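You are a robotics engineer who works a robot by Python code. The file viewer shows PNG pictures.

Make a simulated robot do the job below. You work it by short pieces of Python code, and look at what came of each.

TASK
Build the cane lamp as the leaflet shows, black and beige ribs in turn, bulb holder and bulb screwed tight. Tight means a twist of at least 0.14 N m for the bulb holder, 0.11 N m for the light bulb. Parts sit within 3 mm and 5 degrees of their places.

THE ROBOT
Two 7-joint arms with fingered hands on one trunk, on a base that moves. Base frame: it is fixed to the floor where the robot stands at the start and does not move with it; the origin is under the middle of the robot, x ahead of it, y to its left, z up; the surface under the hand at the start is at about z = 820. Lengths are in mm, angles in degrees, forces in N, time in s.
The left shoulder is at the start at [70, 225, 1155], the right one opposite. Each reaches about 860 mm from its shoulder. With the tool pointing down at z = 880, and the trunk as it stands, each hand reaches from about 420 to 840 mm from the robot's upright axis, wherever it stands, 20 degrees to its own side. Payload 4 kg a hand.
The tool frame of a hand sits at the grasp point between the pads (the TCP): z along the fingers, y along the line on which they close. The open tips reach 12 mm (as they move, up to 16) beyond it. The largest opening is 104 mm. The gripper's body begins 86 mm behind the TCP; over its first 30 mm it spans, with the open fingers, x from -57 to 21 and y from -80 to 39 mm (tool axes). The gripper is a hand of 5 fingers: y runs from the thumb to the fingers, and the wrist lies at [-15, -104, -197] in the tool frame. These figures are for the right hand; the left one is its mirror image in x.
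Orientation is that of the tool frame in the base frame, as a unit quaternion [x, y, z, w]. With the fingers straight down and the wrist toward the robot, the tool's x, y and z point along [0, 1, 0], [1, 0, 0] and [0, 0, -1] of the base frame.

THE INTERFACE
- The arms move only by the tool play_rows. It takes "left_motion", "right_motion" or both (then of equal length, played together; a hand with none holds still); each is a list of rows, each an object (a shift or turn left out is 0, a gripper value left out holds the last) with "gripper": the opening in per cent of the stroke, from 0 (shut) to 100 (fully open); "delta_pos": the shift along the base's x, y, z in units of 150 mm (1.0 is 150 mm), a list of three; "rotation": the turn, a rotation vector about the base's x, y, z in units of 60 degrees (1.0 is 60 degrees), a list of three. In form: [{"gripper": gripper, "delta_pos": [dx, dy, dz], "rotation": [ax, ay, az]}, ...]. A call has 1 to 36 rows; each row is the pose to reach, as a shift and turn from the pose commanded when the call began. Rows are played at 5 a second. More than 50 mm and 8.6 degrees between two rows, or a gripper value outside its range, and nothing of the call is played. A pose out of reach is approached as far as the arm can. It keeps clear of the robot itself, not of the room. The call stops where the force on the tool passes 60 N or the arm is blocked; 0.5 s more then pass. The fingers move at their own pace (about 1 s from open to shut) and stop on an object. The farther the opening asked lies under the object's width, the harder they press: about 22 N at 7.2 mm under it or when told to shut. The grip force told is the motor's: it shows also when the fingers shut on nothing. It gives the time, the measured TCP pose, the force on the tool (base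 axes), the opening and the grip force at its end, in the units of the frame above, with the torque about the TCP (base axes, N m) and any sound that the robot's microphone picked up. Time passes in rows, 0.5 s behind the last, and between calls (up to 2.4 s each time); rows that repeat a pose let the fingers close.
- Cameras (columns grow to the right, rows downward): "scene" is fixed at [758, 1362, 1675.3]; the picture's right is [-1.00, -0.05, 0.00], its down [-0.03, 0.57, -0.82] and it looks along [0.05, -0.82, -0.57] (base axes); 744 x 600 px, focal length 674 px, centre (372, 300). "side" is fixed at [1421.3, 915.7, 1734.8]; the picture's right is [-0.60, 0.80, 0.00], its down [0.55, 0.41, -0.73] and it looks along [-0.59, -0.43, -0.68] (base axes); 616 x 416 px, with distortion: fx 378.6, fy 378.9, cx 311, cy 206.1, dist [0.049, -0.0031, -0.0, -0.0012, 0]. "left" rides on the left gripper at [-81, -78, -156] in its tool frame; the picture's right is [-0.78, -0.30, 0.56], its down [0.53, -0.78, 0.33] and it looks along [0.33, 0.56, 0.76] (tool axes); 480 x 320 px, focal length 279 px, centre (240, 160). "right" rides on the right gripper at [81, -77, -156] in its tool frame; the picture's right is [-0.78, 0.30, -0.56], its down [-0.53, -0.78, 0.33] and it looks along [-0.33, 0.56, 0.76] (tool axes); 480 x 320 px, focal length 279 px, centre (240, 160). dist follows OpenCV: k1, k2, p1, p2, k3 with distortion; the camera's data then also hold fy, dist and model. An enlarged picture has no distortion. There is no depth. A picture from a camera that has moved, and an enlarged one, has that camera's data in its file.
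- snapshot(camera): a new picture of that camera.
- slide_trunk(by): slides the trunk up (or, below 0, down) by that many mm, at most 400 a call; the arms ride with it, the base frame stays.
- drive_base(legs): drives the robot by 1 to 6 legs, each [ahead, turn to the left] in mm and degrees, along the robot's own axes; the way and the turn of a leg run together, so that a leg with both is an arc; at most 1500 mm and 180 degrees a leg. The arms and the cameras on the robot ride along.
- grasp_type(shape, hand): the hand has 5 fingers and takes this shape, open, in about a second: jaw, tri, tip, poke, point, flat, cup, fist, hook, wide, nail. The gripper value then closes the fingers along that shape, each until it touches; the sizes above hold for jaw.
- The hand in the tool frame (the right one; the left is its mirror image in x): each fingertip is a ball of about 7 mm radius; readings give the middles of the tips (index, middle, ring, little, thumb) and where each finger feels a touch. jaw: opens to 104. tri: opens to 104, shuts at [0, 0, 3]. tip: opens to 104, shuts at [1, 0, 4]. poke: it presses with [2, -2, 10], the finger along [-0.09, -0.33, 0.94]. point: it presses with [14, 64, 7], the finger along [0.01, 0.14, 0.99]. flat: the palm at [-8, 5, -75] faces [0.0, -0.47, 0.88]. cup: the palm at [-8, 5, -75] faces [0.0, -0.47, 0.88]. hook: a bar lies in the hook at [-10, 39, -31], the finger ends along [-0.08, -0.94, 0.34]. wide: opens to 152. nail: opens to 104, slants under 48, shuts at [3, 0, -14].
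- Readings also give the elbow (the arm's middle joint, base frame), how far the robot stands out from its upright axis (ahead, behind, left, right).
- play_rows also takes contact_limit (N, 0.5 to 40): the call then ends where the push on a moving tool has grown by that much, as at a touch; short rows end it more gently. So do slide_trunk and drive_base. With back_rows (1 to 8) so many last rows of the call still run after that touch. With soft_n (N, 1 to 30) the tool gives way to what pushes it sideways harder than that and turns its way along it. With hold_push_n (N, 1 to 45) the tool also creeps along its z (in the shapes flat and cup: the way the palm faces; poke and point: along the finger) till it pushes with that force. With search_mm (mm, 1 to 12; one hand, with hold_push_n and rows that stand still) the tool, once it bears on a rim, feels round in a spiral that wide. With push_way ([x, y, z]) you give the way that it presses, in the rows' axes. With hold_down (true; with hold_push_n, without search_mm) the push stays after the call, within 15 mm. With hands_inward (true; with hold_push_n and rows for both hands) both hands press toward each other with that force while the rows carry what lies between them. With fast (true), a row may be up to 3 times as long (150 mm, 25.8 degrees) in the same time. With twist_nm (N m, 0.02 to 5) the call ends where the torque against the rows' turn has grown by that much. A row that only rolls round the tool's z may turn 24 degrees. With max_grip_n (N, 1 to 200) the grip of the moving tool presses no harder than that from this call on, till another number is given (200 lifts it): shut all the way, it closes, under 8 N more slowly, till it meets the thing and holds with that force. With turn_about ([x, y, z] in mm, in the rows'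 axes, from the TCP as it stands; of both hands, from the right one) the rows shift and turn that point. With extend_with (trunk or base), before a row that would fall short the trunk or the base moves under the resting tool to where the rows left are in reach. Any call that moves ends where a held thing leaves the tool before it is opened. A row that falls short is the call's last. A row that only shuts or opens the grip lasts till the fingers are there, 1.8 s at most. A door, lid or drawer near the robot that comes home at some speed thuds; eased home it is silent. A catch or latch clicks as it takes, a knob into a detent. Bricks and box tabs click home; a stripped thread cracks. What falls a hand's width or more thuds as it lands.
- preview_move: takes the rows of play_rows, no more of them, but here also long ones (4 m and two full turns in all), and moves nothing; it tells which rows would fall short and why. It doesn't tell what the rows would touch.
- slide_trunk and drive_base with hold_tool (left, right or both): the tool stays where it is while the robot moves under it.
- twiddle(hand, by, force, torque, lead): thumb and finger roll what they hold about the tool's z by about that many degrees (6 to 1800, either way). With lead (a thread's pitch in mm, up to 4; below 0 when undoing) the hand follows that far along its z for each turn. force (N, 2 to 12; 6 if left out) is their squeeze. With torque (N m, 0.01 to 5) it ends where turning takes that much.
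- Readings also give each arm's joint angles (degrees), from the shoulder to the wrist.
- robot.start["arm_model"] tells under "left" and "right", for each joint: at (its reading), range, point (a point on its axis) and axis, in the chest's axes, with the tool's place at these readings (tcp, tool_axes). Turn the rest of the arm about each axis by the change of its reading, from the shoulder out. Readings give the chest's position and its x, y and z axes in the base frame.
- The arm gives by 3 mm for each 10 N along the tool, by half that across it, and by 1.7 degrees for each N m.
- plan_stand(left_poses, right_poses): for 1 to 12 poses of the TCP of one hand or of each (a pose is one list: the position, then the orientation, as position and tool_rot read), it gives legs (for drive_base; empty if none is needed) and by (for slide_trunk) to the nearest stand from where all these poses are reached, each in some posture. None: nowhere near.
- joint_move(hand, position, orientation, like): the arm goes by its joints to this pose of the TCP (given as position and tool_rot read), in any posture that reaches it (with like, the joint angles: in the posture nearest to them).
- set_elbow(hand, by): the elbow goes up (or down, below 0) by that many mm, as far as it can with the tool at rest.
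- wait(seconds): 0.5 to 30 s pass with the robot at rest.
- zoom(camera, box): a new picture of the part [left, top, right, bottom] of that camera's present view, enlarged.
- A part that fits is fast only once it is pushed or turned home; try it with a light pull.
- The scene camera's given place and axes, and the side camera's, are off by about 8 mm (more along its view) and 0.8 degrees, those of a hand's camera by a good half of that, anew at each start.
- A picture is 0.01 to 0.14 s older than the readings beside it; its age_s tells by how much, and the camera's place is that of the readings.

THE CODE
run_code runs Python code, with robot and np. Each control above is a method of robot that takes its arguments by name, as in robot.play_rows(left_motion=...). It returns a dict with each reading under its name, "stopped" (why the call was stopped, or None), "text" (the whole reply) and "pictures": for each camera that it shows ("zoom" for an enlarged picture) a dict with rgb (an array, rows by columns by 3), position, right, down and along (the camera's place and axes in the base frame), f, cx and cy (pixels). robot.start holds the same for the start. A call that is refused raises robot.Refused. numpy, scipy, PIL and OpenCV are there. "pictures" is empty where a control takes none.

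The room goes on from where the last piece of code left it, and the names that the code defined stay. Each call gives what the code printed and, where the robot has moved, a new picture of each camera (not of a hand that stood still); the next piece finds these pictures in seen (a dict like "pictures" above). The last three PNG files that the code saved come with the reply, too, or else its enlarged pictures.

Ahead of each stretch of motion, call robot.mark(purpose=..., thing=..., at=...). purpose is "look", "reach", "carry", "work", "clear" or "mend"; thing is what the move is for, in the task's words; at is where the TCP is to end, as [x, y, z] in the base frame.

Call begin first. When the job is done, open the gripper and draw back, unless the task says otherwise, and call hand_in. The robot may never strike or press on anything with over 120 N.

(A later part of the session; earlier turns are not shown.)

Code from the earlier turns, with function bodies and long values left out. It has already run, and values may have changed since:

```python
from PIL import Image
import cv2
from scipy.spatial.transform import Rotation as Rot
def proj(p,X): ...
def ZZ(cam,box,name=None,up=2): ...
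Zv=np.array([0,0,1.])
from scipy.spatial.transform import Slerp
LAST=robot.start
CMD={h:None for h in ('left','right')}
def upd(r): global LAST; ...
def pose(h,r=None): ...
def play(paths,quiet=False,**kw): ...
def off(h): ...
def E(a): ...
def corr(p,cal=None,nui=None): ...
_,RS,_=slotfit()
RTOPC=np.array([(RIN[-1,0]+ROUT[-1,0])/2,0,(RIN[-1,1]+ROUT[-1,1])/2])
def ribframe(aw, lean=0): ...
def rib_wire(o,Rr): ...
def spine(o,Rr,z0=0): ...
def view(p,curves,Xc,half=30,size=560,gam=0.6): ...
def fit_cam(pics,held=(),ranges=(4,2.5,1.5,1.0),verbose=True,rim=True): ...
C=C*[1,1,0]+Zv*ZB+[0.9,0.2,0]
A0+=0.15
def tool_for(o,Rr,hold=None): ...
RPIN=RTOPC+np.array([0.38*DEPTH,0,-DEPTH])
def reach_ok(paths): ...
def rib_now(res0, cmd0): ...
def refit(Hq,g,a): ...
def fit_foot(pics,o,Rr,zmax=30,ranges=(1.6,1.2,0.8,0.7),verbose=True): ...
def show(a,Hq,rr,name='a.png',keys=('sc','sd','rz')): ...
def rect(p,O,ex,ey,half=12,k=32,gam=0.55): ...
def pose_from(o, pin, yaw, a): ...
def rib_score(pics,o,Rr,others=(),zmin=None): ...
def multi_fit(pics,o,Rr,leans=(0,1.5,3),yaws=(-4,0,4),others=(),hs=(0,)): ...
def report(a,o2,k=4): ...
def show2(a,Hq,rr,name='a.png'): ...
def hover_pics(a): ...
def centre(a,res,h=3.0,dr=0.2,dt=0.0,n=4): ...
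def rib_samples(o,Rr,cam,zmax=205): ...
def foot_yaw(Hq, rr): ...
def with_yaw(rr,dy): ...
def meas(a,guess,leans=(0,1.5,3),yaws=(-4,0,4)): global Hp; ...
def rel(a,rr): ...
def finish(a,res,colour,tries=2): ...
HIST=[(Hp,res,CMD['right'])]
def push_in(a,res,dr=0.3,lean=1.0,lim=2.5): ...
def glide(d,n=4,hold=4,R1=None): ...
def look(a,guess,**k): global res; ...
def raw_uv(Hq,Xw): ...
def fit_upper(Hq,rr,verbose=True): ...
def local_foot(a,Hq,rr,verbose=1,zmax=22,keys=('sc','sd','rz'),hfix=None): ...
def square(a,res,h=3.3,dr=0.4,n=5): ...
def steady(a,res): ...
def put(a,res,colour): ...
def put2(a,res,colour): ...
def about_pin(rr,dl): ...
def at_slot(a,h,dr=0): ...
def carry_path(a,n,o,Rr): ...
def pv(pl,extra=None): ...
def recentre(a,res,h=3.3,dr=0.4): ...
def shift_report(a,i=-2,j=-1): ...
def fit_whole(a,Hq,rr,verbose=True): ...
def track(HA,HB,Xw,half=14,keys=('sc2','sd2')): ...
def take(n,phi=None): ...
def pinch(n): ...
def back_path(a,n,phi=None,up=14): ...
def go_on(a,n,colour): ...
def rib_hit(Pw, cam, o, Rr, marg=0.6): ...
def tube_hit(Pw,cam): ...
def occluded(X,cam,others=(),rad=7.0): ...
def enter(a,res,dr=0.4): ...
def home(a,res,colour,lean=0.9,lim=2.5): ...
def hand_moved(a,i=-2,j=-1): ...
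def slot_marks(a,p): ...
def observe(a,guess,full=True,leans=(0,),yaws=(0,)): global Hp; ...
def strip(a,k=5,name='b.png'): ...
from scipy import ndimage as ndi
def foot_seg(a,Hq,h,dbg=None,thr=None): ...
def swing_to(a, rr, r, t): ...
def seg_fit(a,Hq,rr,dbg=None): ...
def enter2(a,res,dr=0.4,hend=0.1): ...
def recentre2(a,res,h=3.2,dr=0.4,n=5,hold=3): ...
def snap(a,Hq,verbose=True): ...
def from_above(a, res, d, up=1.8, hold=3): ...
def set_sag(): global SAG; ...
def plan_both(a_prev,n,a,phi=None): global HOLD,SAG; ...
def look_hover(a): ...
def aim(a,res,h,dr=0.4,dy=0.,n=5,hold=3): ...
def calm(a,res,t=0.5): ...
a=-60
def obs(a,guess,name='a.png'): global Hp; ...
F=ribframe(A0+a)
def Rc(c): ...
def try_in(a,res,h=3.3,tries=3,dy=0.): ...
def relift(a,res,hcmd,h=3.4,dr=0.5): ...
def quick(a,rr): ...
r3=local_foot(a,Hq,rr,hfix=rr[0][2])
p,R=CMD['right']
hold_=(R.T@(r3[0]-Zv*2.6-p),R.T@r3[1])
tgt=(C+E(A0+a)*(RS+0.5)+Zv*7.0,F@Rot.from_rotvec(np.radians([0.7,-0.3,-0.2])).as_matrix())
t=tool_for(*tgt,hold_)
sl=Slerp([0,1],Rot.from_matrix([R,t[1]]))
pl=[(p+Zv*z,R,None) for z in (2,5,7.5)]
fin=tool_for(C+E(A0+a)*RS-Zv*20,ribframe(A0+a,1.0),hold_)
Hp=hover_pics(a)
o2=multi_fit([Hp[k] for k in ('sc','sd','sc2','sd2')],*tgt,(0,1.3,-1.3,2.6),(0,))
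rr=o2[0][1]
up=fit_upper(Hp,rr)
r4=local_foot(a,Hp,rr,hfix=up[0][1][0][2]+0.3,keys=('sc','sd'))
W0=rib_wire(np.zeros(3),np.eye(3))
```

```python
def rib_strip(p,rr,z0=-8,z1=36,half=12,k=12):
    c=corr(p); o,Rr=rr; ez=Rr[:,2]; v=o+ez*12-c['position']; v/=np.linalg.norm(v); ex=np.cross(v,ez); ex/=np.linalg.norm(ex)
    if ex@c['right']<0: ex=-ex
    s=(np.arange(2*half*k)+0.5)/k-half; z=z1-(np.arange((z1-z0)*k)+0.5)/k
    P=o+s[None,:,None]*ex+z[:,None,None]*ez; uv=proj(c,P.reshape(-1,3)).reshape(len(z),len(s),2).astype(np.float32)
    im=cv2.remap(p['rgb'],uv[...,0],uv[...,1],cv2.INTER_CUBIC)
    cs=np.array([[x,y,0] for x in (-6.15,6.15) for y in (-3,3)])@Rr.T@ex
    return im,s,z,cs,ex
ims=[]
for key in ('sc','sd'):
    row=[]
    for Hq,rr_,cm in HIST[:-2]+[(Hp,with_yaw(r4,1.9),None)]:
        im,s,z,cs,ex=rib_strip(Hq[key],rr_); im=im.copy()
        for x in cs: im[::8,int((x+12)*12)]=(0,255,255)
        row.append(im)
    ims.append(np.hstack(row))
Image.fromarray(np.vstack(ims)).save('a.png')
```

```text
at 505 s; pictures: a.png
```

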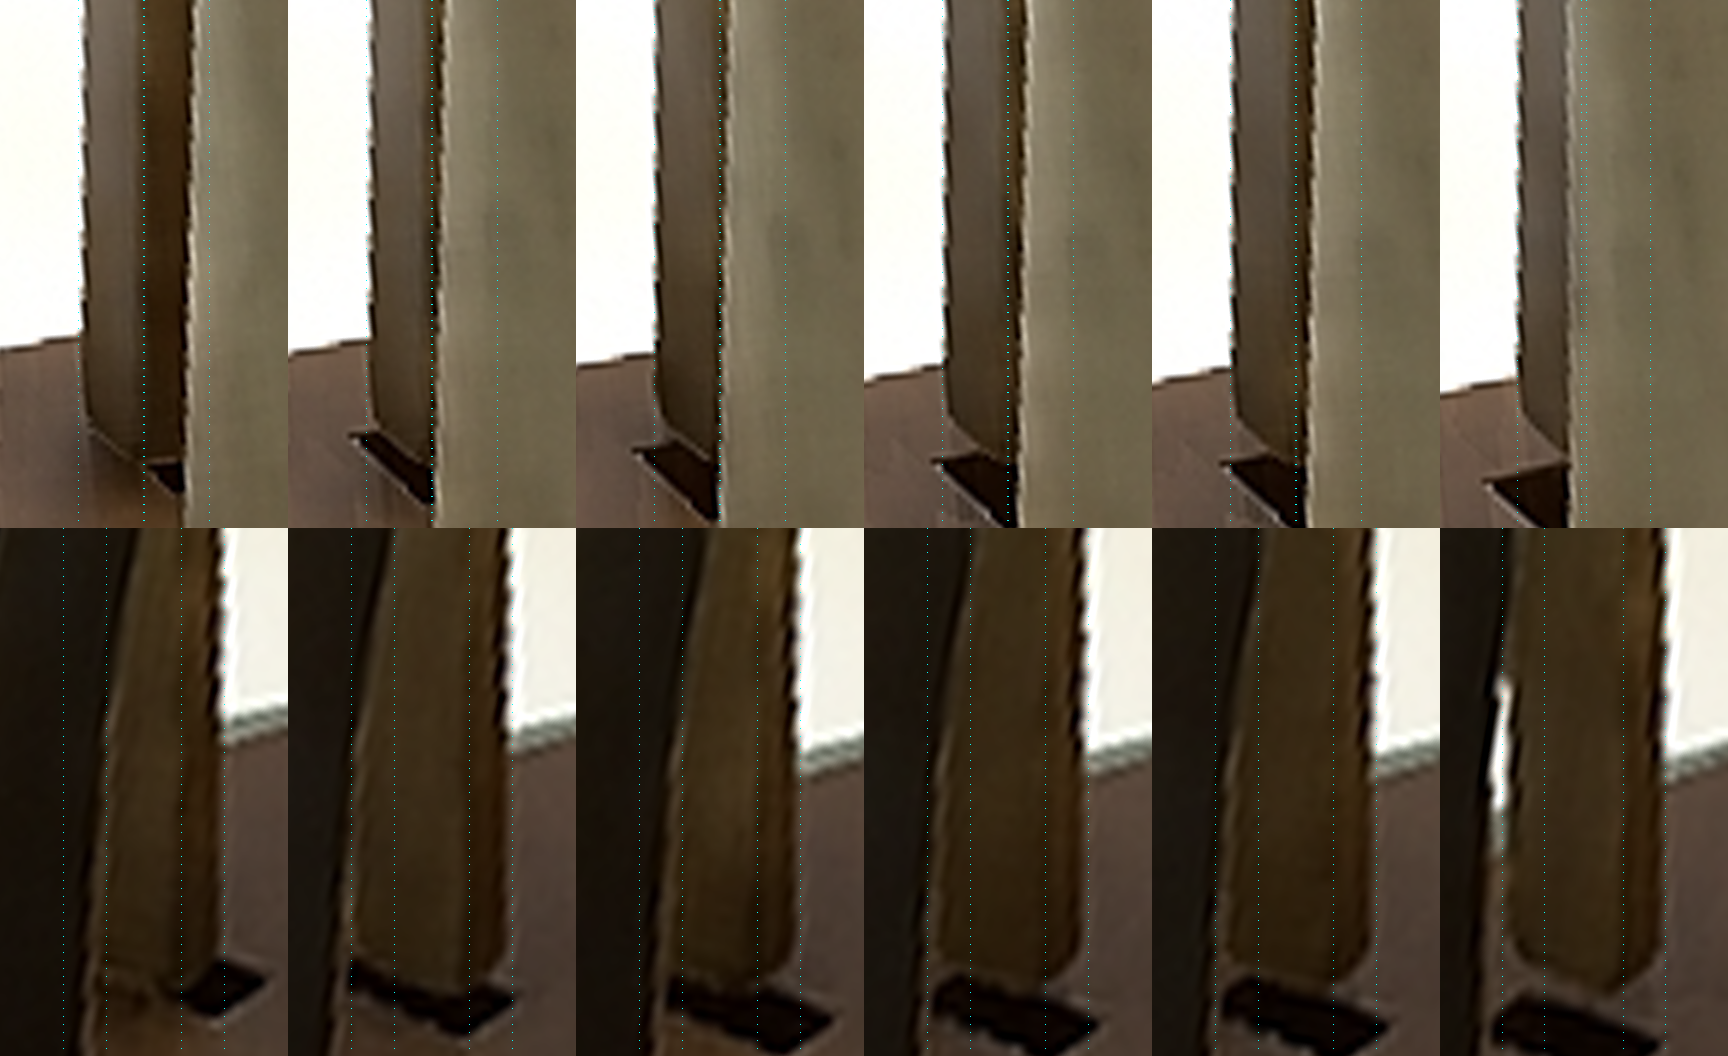

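```python
def edge_off(p,rr,side,zr,win=2.2):
    im,s,z,cs,ex=rib_strip(p,rr,z0=0,z1=40); x0=cs.min() if side<0 else cs.max()
    pr=im[(z>zr[0])&(z<zr[1])].astype(float).mean(0); pr=ndi.gaussian_filter1d(pr,1.5,axis=0); g=np.linalg.norm(np.gradient(pr,axis=0),axis=1)
    sel=np.nonzero(np.abs(s-x0)<win)[0]; i=sel[np.argmax(g[sel])]; j=np.arange(i-4,i+5); w=np.maximum(g[j]-0.6*g[i],0)
    return (s[j]*w).sum()/w.sum()-x0,g[i],ex
EDG=[('sc',-1,(10,34)),('sd',1,(21,36))]
cal=[]
for Hq,rr_,cm in HIST[:-2]:
    o_=[edge_off(Hq[k],rr_,sd,zr)[:2] for k,sd,zr in EDG]; cal.append([x[0] for x in o_]); print(np.round(o_,2).ravel())
BIAS=np.mean(cal,0)
def fixed_fit(a,Hq,rr,edges,bias,verbose=True):
    F=ribframe(A0+a)
    for it in range(3):
        A_=[];b_=[]
        for (k,sd,zr),bi in zip(edges,bias):
            d,g,ex=edge_off(Hq[k],rr,sd,zr); lev=1-np.mean(zr)/218; A_.append((F.T@ex)[:2]*lev); b_.append(d-bi)
        x=np.linalg.lstsq(np.array(A_),np.array(b_),rcond=None)[0]; e=rel(a,rr); rr=swing_to(a,rr,e[0]+x[0],e[1]+x[1])
    if verbose: print('fixed',np.round(rel(a,rr),2),'left',np.round(b_,2),'dirs',np.round(A_,2).tolist())
    return rr
g=with_yaw((o2[0][1][0]+Zv*0.7,o2[0][1][1]),1.9); r5=fixed_fit(a,Hp,g,EDG,BIAS); print(np.degrees(Rot.from_matrix(F.T@r5[1]).as_rotvec()))
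```

```text
[ 0.35 50.48 -0.25 37.87]
[ 0.28 51.98 -0.35 39.29]
[ 0.05 55.22 -0.29 37.57]
[ 0.15 54.61 -0.32 38.4 ]
[ 0.11 54.88 -0.28 38.38]
fixed [-0.53 -1.15  6.24] left [-0.  0.] dirs [[-0.42, -0.8], [-0.72, -0.49]]
[ 0.55  0.38 -0.34]
at 505 s; pictures: none, as the robot has not moved
```

```python
def obsf(a,guess,edges,bias,name='a.png'):
    global Hp
    Hp=hover_pics(a); rr=fixed_fit(a,Hp,guess,edges,bias,False)
    up=fit_upper(Hp,rr); hu=up[0][1][0][2]+0.3
    if up[0][0]>=80: rr=(rr[0]+Zv*(hu-rr[0][2]),rr[1])
    rr=fixed_fit(a,Hp,rr,edges,bias,False)
    r3=local_foot(a,Hp,rr,hfix=rr[0][2],verbose=0,keys=('sc','sd'))
    print('edges',np.round(rel(a,rr),2),'local',np.round(rel(a,r3),2),'upper',int(up[0][0]),np.round(rel(a,up[0][1]),2),'expected',np.round(rel(a,guess),2),'rot',np.round(np.degrees(Rot.from_matrix(ribframe(A0+a).T@rr[1]).as_rotvec()),1))
    show2(a,Hp,rr,name); HIST.append((Hp,rr,CMD['right'])); del HIST[:-6]
    return rr
def move_to(a,res,h,dr=0.45,dy=0.,n=5,hold=3):
    cmd0=CMD['right']; p,R=cmd0; hold_=(R.T@(res[0]-p),R.T@res[1])
    t=tool_for(*with_yaw((C+E(A0+a)*(RS+dr)+Zv*h,res[1]),dy),hold_); glide(t[0]-p,n=n,hold=hold,R1=t[1]); return rib_now(res,cmd0)
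res=swing_to(a,r5,-0.45,-1.2)
robot.mark(purpose='carry',thing='beige rib',at=[float(x) for x in CMD['right'][0]-Zv*25])
res=obsf(a,move_to(a,res,4.5),EDG,BIAS); strip(a,4)
```

```text
edges [ 1.95 -2.64  4.75] local [ 0.08 -1.56  4.75] upper 45 [ 9.48 -3.41  5.14] expected [ 0.45 -0.    4.5 ] rot [-0.1 -0.  -0.5]
at 507 s; pictures: scene, side, a.png, b.png
```

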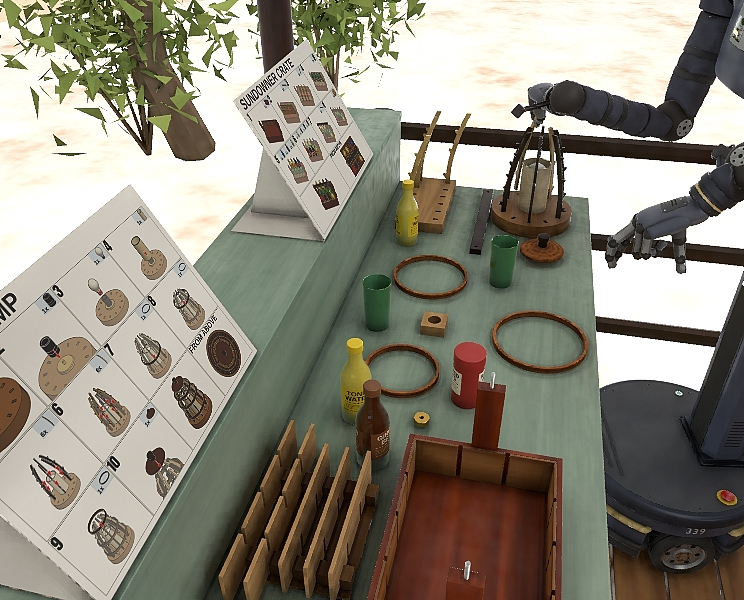

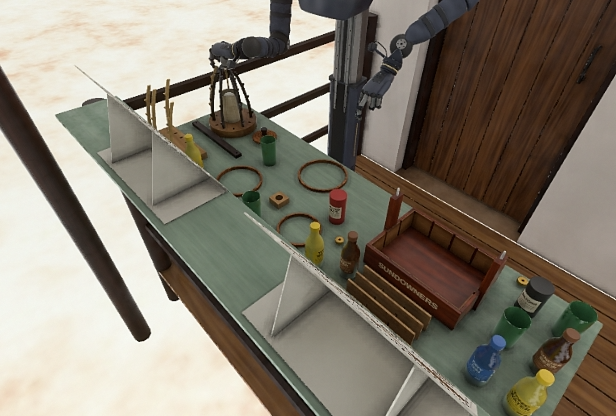

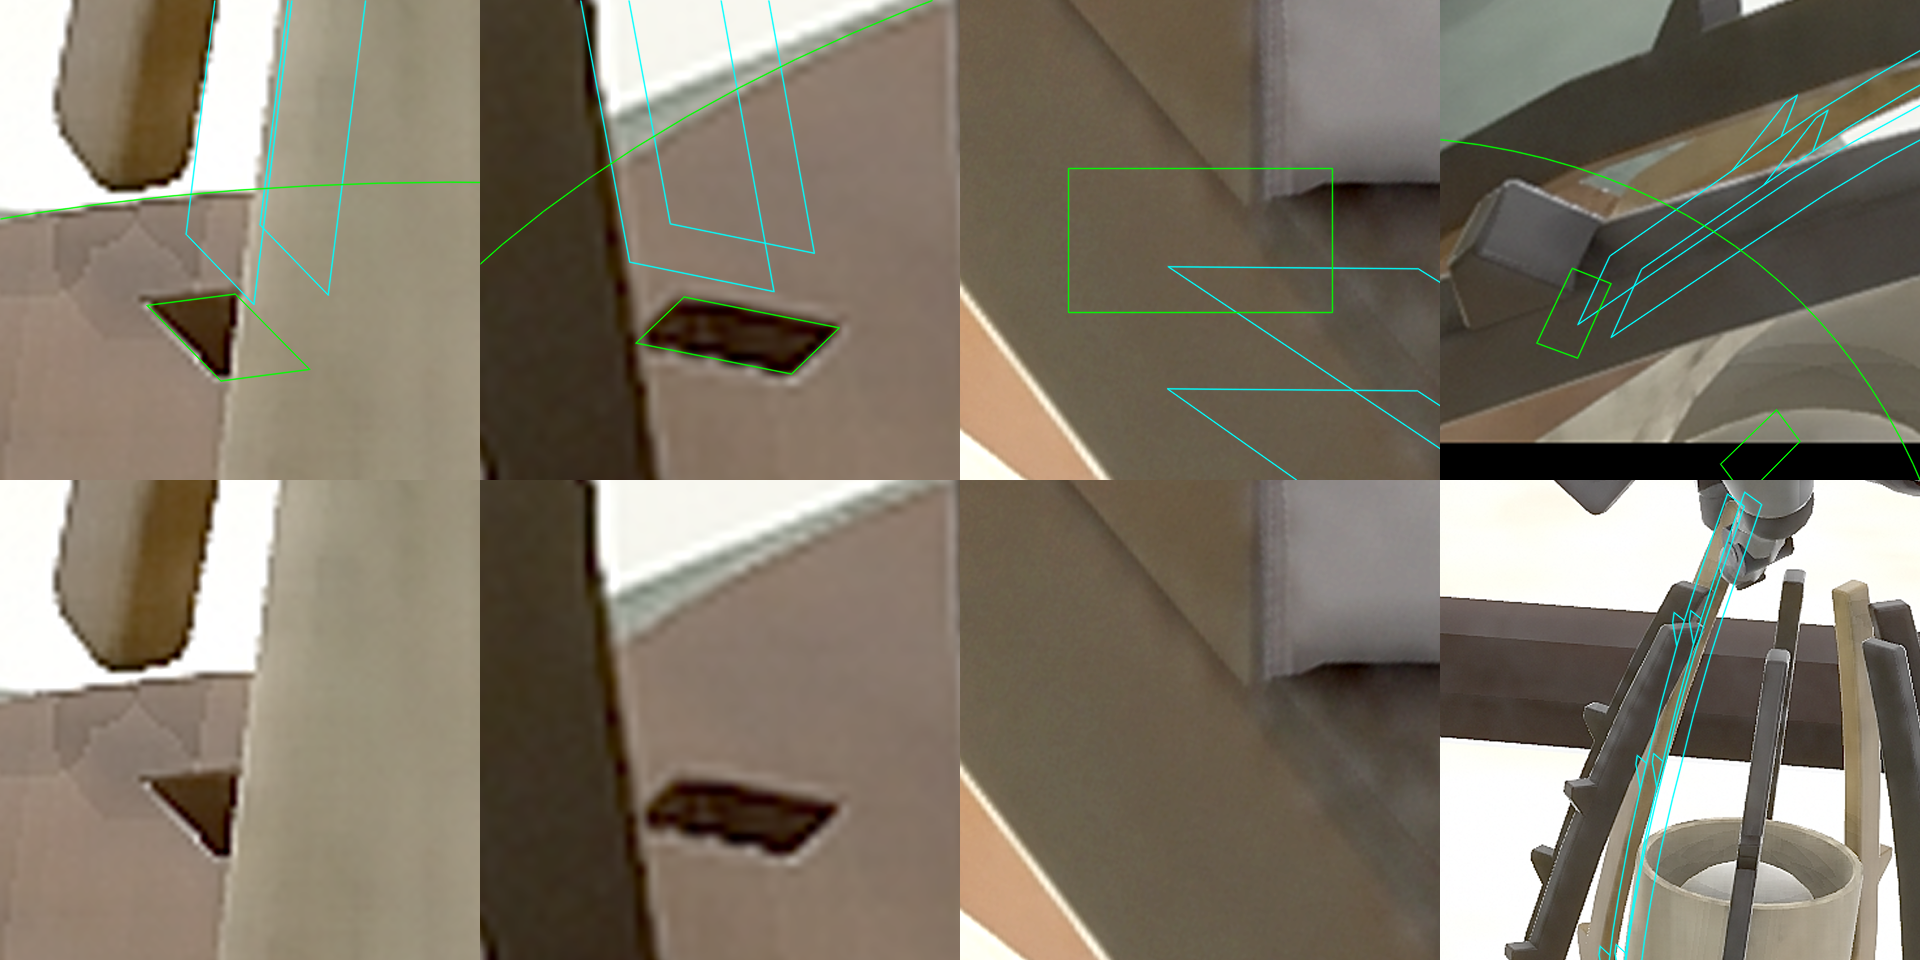

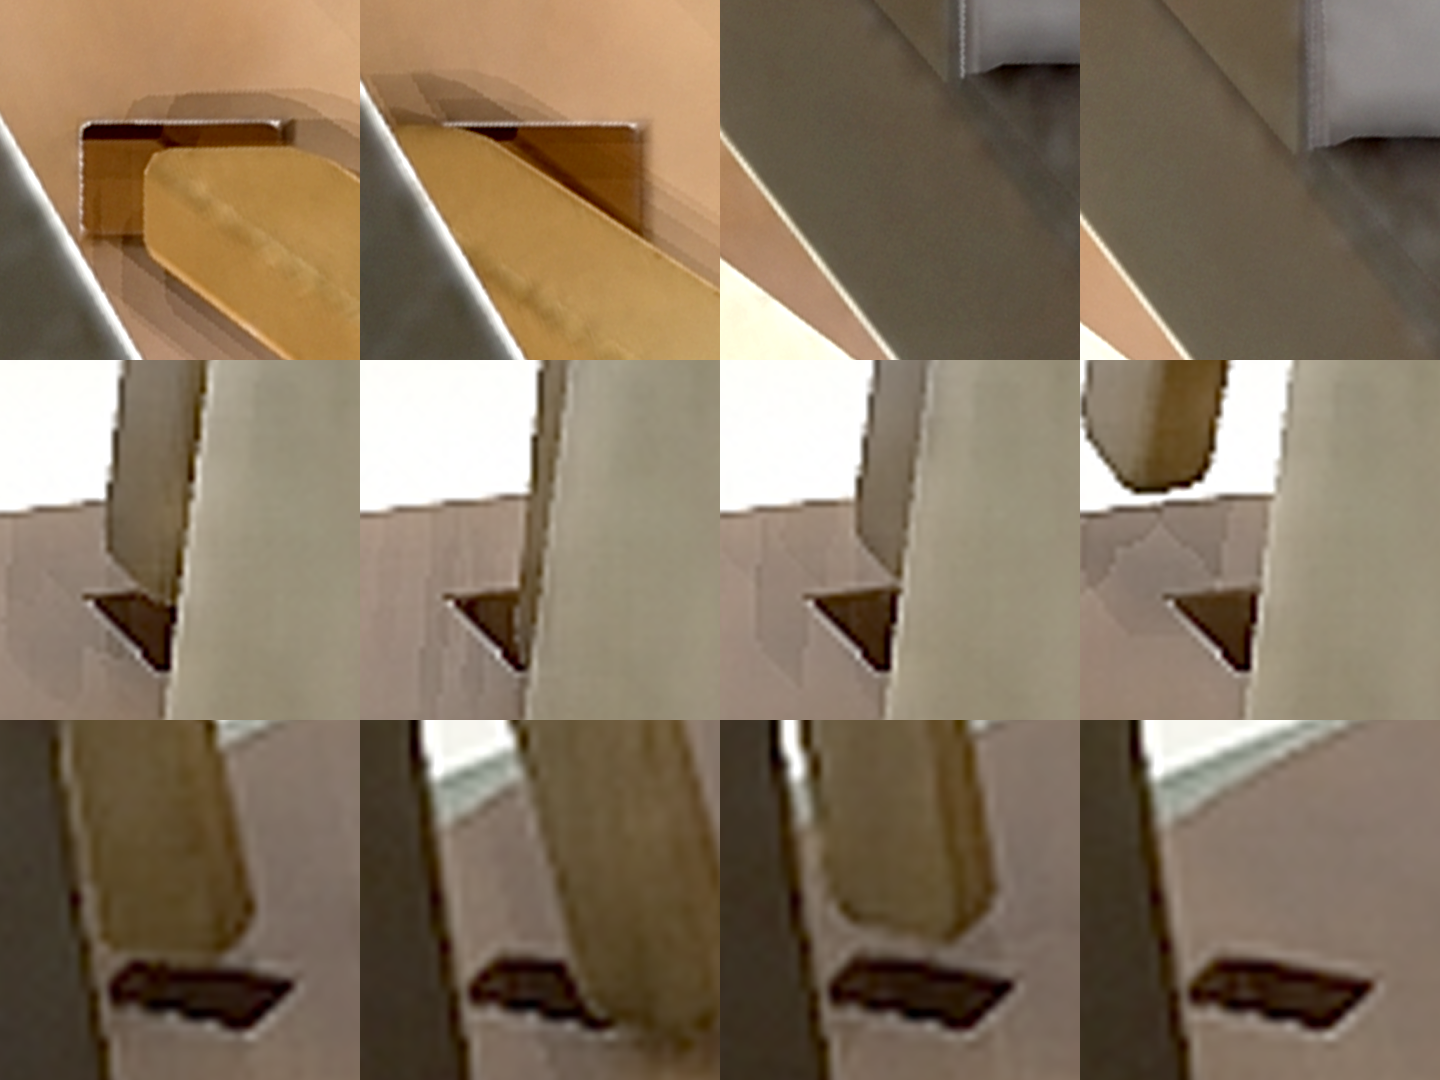

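```python
print(LAST['text'][LAST['text'].find('right_position'):][:900])
pz=ZZ('right',[170,165,300,275]); Image.fromarray(pz['rgb']).save('a.png')
pt=pose('right')[0]
ims=[]
for Hq,rr_,cm in HIST[-5:]:
    ims.append(np.vstack([view(Hq['sc2'],[],cm[0]-Zv*5,32,380),view(Hq['sd2'],[],cm[0]-Zv*5,32,380),cv2.resize(Hq['ref']['rgb'][175:265,180:290] if Hq['ref']['rgb'].shape[1]==480 else Hq['ref']['rgb'][350:530,360:580],(380,311),interpolation=cv2.INTER_CUBIC)]))
Image.fromarray(np.hstack(ims)).save('b.png')
```

```text
right_position: [441.8, -286.2, 1078.7]
right_tool_rot: [0.953, 0.116, -0.078, 0.27]
right_wrist_force: [-0.1, -0.2, 0.2]
right_mean force: [-0.05, -0.03, -0.1]
right_moment: [-0.01, -0.02, 0.0]
right_grip_width: 3.9
right_grasp_force: 5.4
right_shape: tip
right_fingertips: [[1.7, 8.5, 4.6], [-7.7, -3.1, -59.2], [-25.4, -4.2, -66.2], [-37.6, -4.9, -69.8], [1.0, -11.7, 2.4]]
right_touch: [[0.8, 4.6, 4.3], -, -, -, [0.8, -7.1, 3.8]]
right_joint angles: [8.9, -1.6, -21.1, 101.4, -71.9, -111.9, 62.9]
right_elbow: [140.0, -207.5, 1110.6]
trunk travel left (down, up): [-925.0, 15.0]
robot x, y, heading: [-0.7, 0.5, -0.3]
stands out: [482.0, 270.0, 621.0, 308.0]
chest position: [-0.2, 0.1, 1430.6]
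chest axes: [[1.0, 0.0, -0.0001], [0.0, 1.0, -0.0002], [0.0001, 0.0002, 1.0]]
at 507 s; pictures: a.png, b.png
```

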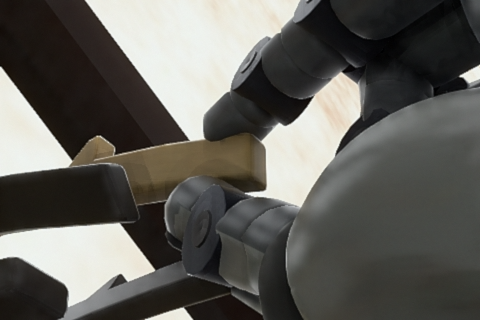

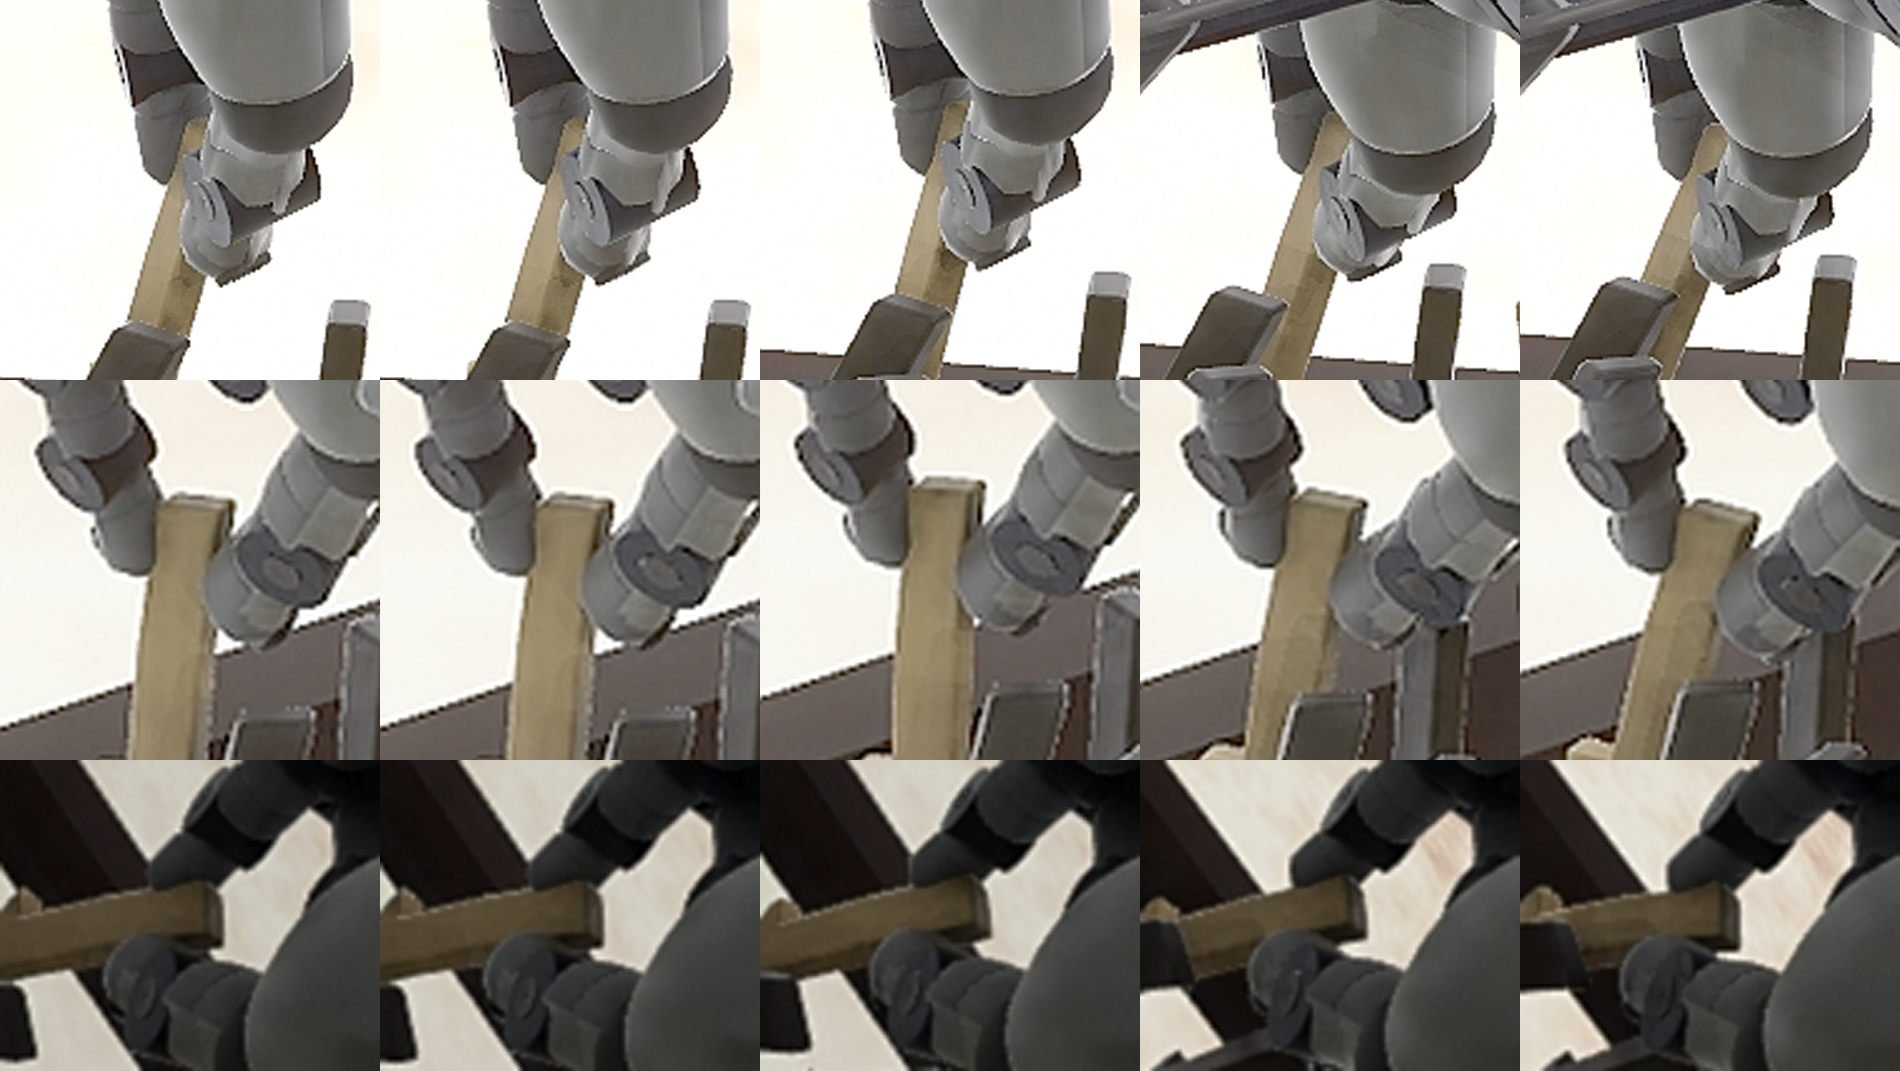

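```python
Hq=HIST[-1][0]; g0=rib_now(r5,HIST[-2][2]); best=[]
for r_,t_ in ((14,3),(17,2),(20,1),(17,5),(14,6),(21,3)):
    g=swing_to(a,g0,r_,t_); o2=multi_fit([Hq[k] for k in ('sc','sd','sc2','sd2')],*g,(0,),(0,)); report(a,o2,1); best.append(o2[0])
best.sort(key=lambda x:-x[0]); r6=best[0][1]; show2(a,Hq,r6)
```

```text
265 [16.95  2.17  8.16] [ 0.8  -4.79 -0.02]
265 [16.94  2.17  8.17] [ 0.77 -4.8   0.16]
265 [16.97  2.16  8.15] [ 0.81 -4.8  -0.06]
265 [16.91  2.19  8.18] [ 0.78 -4.78  0.13]
265 [16.99  2.15  8.15] [ 0.77 -4.8   0.13]
265 [16.97  2.16  8.15] [ 0.8  -4.8  -0.06]
at 507 s; pictures: a.png
```

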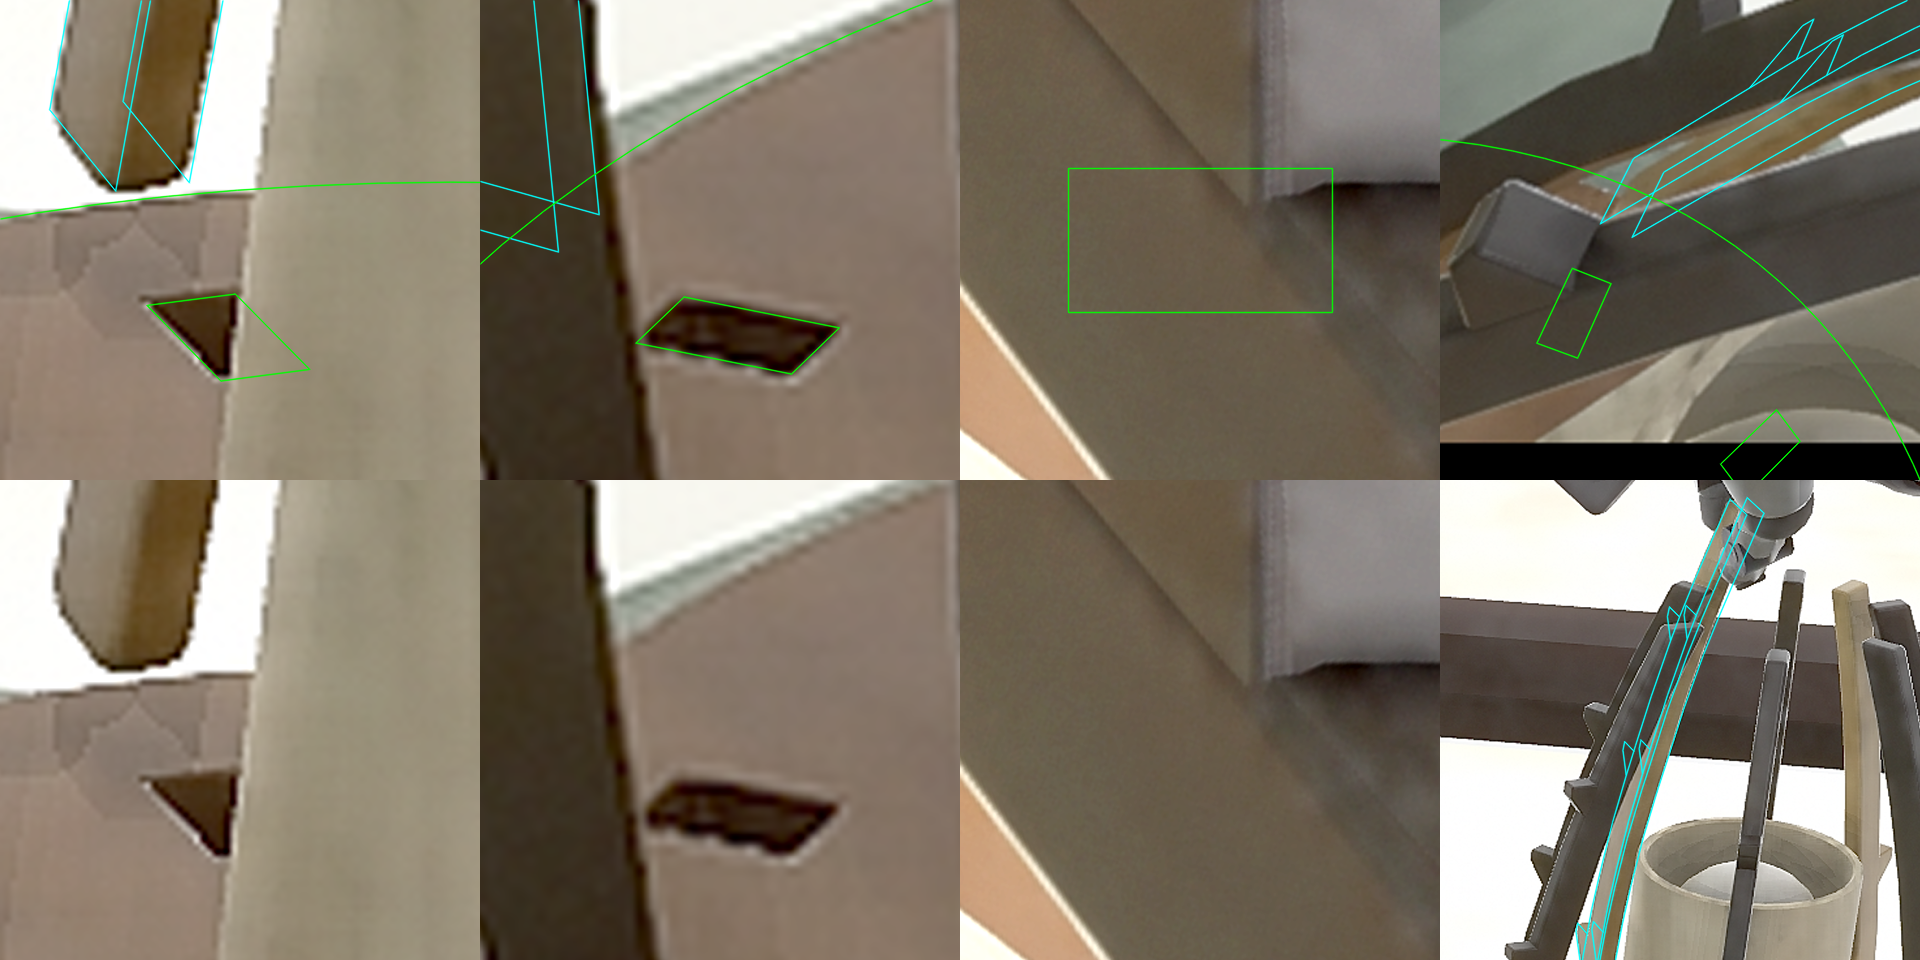

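```python
def repose(a,res,h=8.,lean=3.2,tilt=0.6,yaw=0.,dr=0.5,n=9,hump=1.5,hold=4):
    cmd0=CMD['right']; p,R=cmd0; hold_=(R.T@(res[0]-p),R.T@res[1]); F=ribframe(A0+a)
    o1=C+E(A0+a)*(RS+dr)+Zv*h; R1=F@Rot.from_rotvec(np.radians([tilt,lean,yaw])).as_matrix(); sl=Slerp([0,1],Rot.from_matrix([res[1],R1])); pl=[]
    for i in range(1,n+1):
        u=i/n; u=u-np.sin(2*np.pi*u)/(2*np.pi)*0.7
        t=tool_for(res[0]+(o1-res[0])*u+Zv*hump*np.sin(np.pi*u),sl(u).as_matrix(),hold_); pl.append((t[0],t[1],None))
    if not reach_ok({'right':pl}): return None
    robot.mark(purpose='mend',thing='beige rib',at=[float(x) for x in pl[-1][0]])
    play({'right':pl},quiet=True); upd(robot.wait(seconds=hold*0.25))
    return rib_now(res,cmd0)
g=repose(a,r6,h=8.5,lean=3.2)
res=observe(a,g,leans=(0,1.3,-1.3),yaws=(0,2)); print(seg_fit(a,Hp,res)[1],rel(a,seg_fit(a,Hp,res)[0]))
```

```text
base [ 428.7  -250.    853.32] -12.494581314113045 moved [-0.01  0.01 -0.01] res 0.13 [59, 85]
cam [ 0.4  -0.01  0.1   0.    0.08 -0.01] res 0.04 [16, 12]
snap [-0.   -0.01] [ 93. 130.  27.]
419 [-0.14 -2.69  8.3 ] [-0.13  3.54  0.38]
upper [(134, 7.58), (133, 7.61), (133, 7.62)] expected 8.50
LOCAL 72 [ 0.03 -2.66  7.98] ['scene n13 0.10', 'side n13 0.01', 'right n26 -0.07'] | others [-2.66, -2.67, -2.66]
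foot edges (shift,yaw,weight): [(0.06, 0.1, 25.0), (-0.0, 0.2, 25.0)]
rot [-0.14  3.54  0.47]
(-5.388801574707031, np.float64(2.636903723144525), np.float64(-7.509416694558425), np.float32(4.033952), np.float64(0.4998626708984375)) [ 0.06 -0.81  7.99]
at 511 s; pictures: scene, right, side, a.png
```

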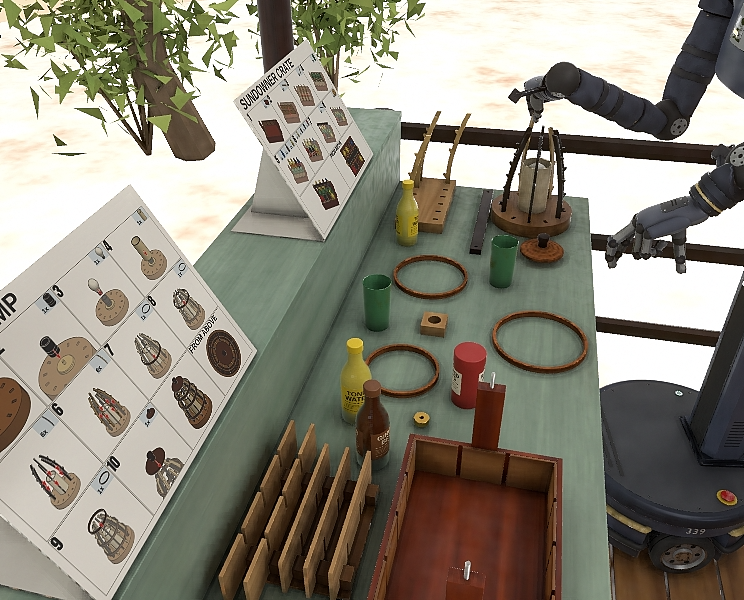

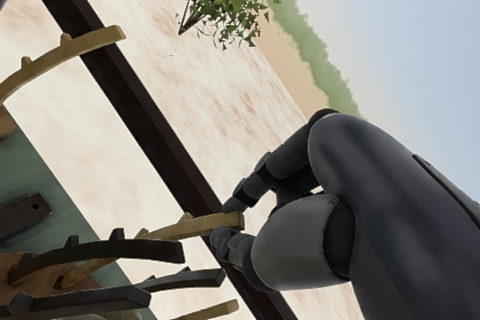

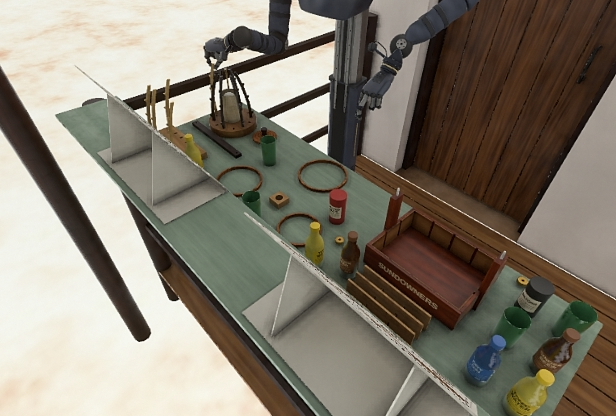

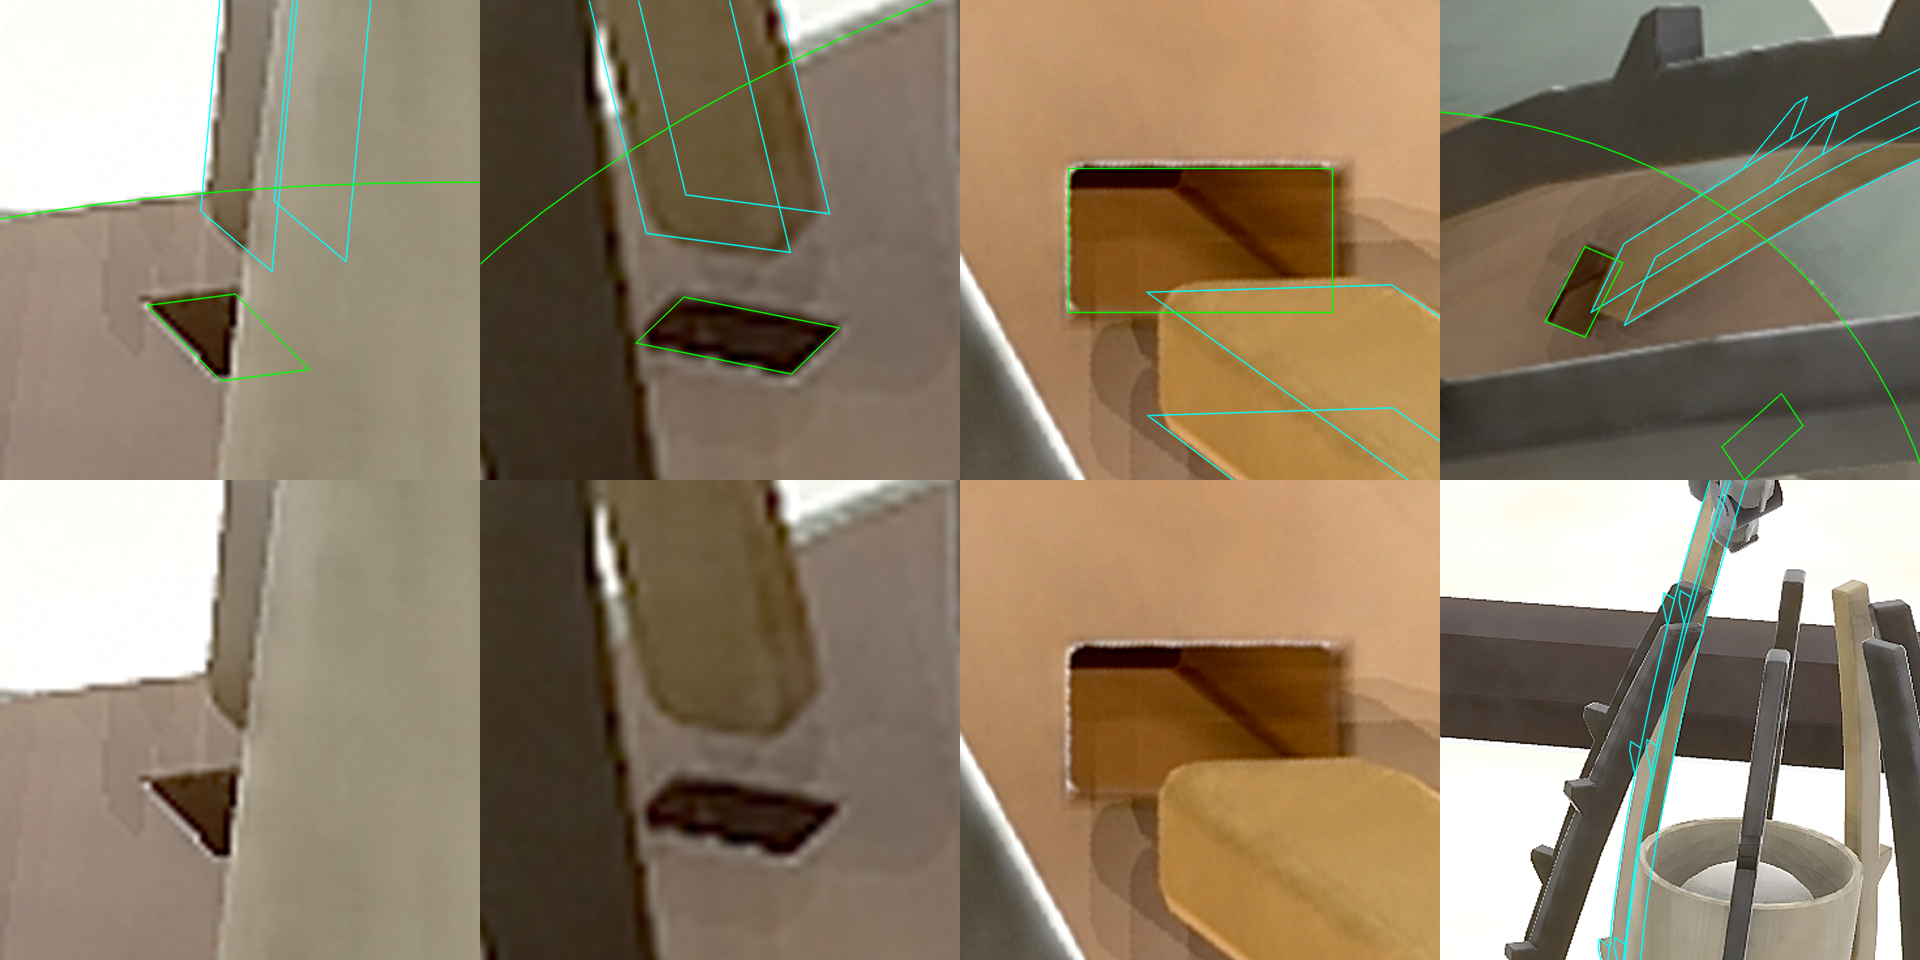

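```python
def obs(a,guess,name='a.png'):
    global Hp
    Hp=hover_pics(a); fit_cam([Hp['rw'],Hp['rz']],[spine(*guess,6)],verbose=False); snap(a,Hp)
    rr,s=seg_fit(a,Hp,guess); good=s is not None and min(s[3],s[4])>3 and abs(s[2])<7
    if not good: rr=guess
    up=fit_upper(Hp,rr); hu=up[0][1][0][2]+0.3
    if up[0][0]>=80: rr=(rr[0]+Zv*(hu-rr[0][2]),rr[1])
    if good: rr,s=seg_fit(a,Hp,rr); good=min(s[3],s[4])>3 and abs(s[2])<7
    r3=local_foot(a,Hp,rr,hfix=rr[0][2]); fy=foot_yaw(Hp,r3)
    print('seg',np.round(rel(a,rr),2) if good else None,'upper',int(up[0][0]),'expected',np.round(rel(a,guess),2),'rot',np.round(np.degrees(Rot.from_matrix(ribframe(A0+a).T@rr[1]).as_rotvec()),1))
    e3,e1=rel(a,r3),rel(a,rr)
    if not good: rr=swing_to(a,rr,e3[0],e3[1])
    elif np.linalg.norm((e3-e1)[:2])<0.9: rr=swing_to(a,rr,*((e3+e1)[:2]/2))
    else: print('FITS DISAGREE')
    show2(a,Hp,rr,name); HIST.append((Hp,rr,CMD['right'])); del HIST[:-6]
    return rr
robot.mark(purpose='carry',thing='beige rib',at=[float(x) for x in CMD['right'][0]-Zv*27])
res=calm(a,res); res=aim(a,res,6.0,dr=0.5,n=6,hold=3); res=calm(a,res); strip(a,4)
```

```text
snap [-0.01 -0.04] [ 97. 127.  22.]
LOCAL 71 [ 0.03 -2.64  7.94] ['scene n13 0.12', 'side n13 0.03', 'right n26 -0.07'] | others [-2.64, -2.64, -2.64]
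foot edges (shift,yaw,weight): [(0.08, 0.1, 25.0), (-0.01, 0.3, 25.0)]
seg None upper 134 expected [ 0.03 -2.66  7.98] rot [-0.1  3.5  0.5]
mean [ 0.03 -2.65  7.91] swing [ 0.    0.02 -0.15]
snap [0. 0.] [14. 13.  7.]
Traceback (most recent call last):
  File "code215", line 8, in obs
    if good: rr,s=seg_fit(a,Hp,rr); good=min(s[3],s[4])>3 and abs(s[2])<7
                  ~~~~~~~^^^^^^^^^
  File "code181", line 10, in seg_fit
    s=foot_seg(a,Hq,rr[0][2]-ZB,dbg if it else None)
  File "code180", line 15, in foot_seg
    ya,yb=y0+42,y0+95; xe,sx=pk(np.maximum(gx[ya:yb,x0-16:x0+17],0).mean(0),x0-16)
                             ~~^^^^^^^^^^^^^^^^^^^^^^^^^^^^^^^^^^^^^^^^^^^^^^^^^^^
  File "code180", line 14, in pk
    i=int(np.argmax(pr[1:-1]))+1; l,c,r=pr[i-1:i+2]; return lo+i+(l-r)/(2*(l-2*c+r)+1e-9),c
          ~~~~~~~~~^^^^^^^^^^
ValueError: attempt to get argmax of an empty sequence
at 513 s; pictures: scene, right, side, a.png
```

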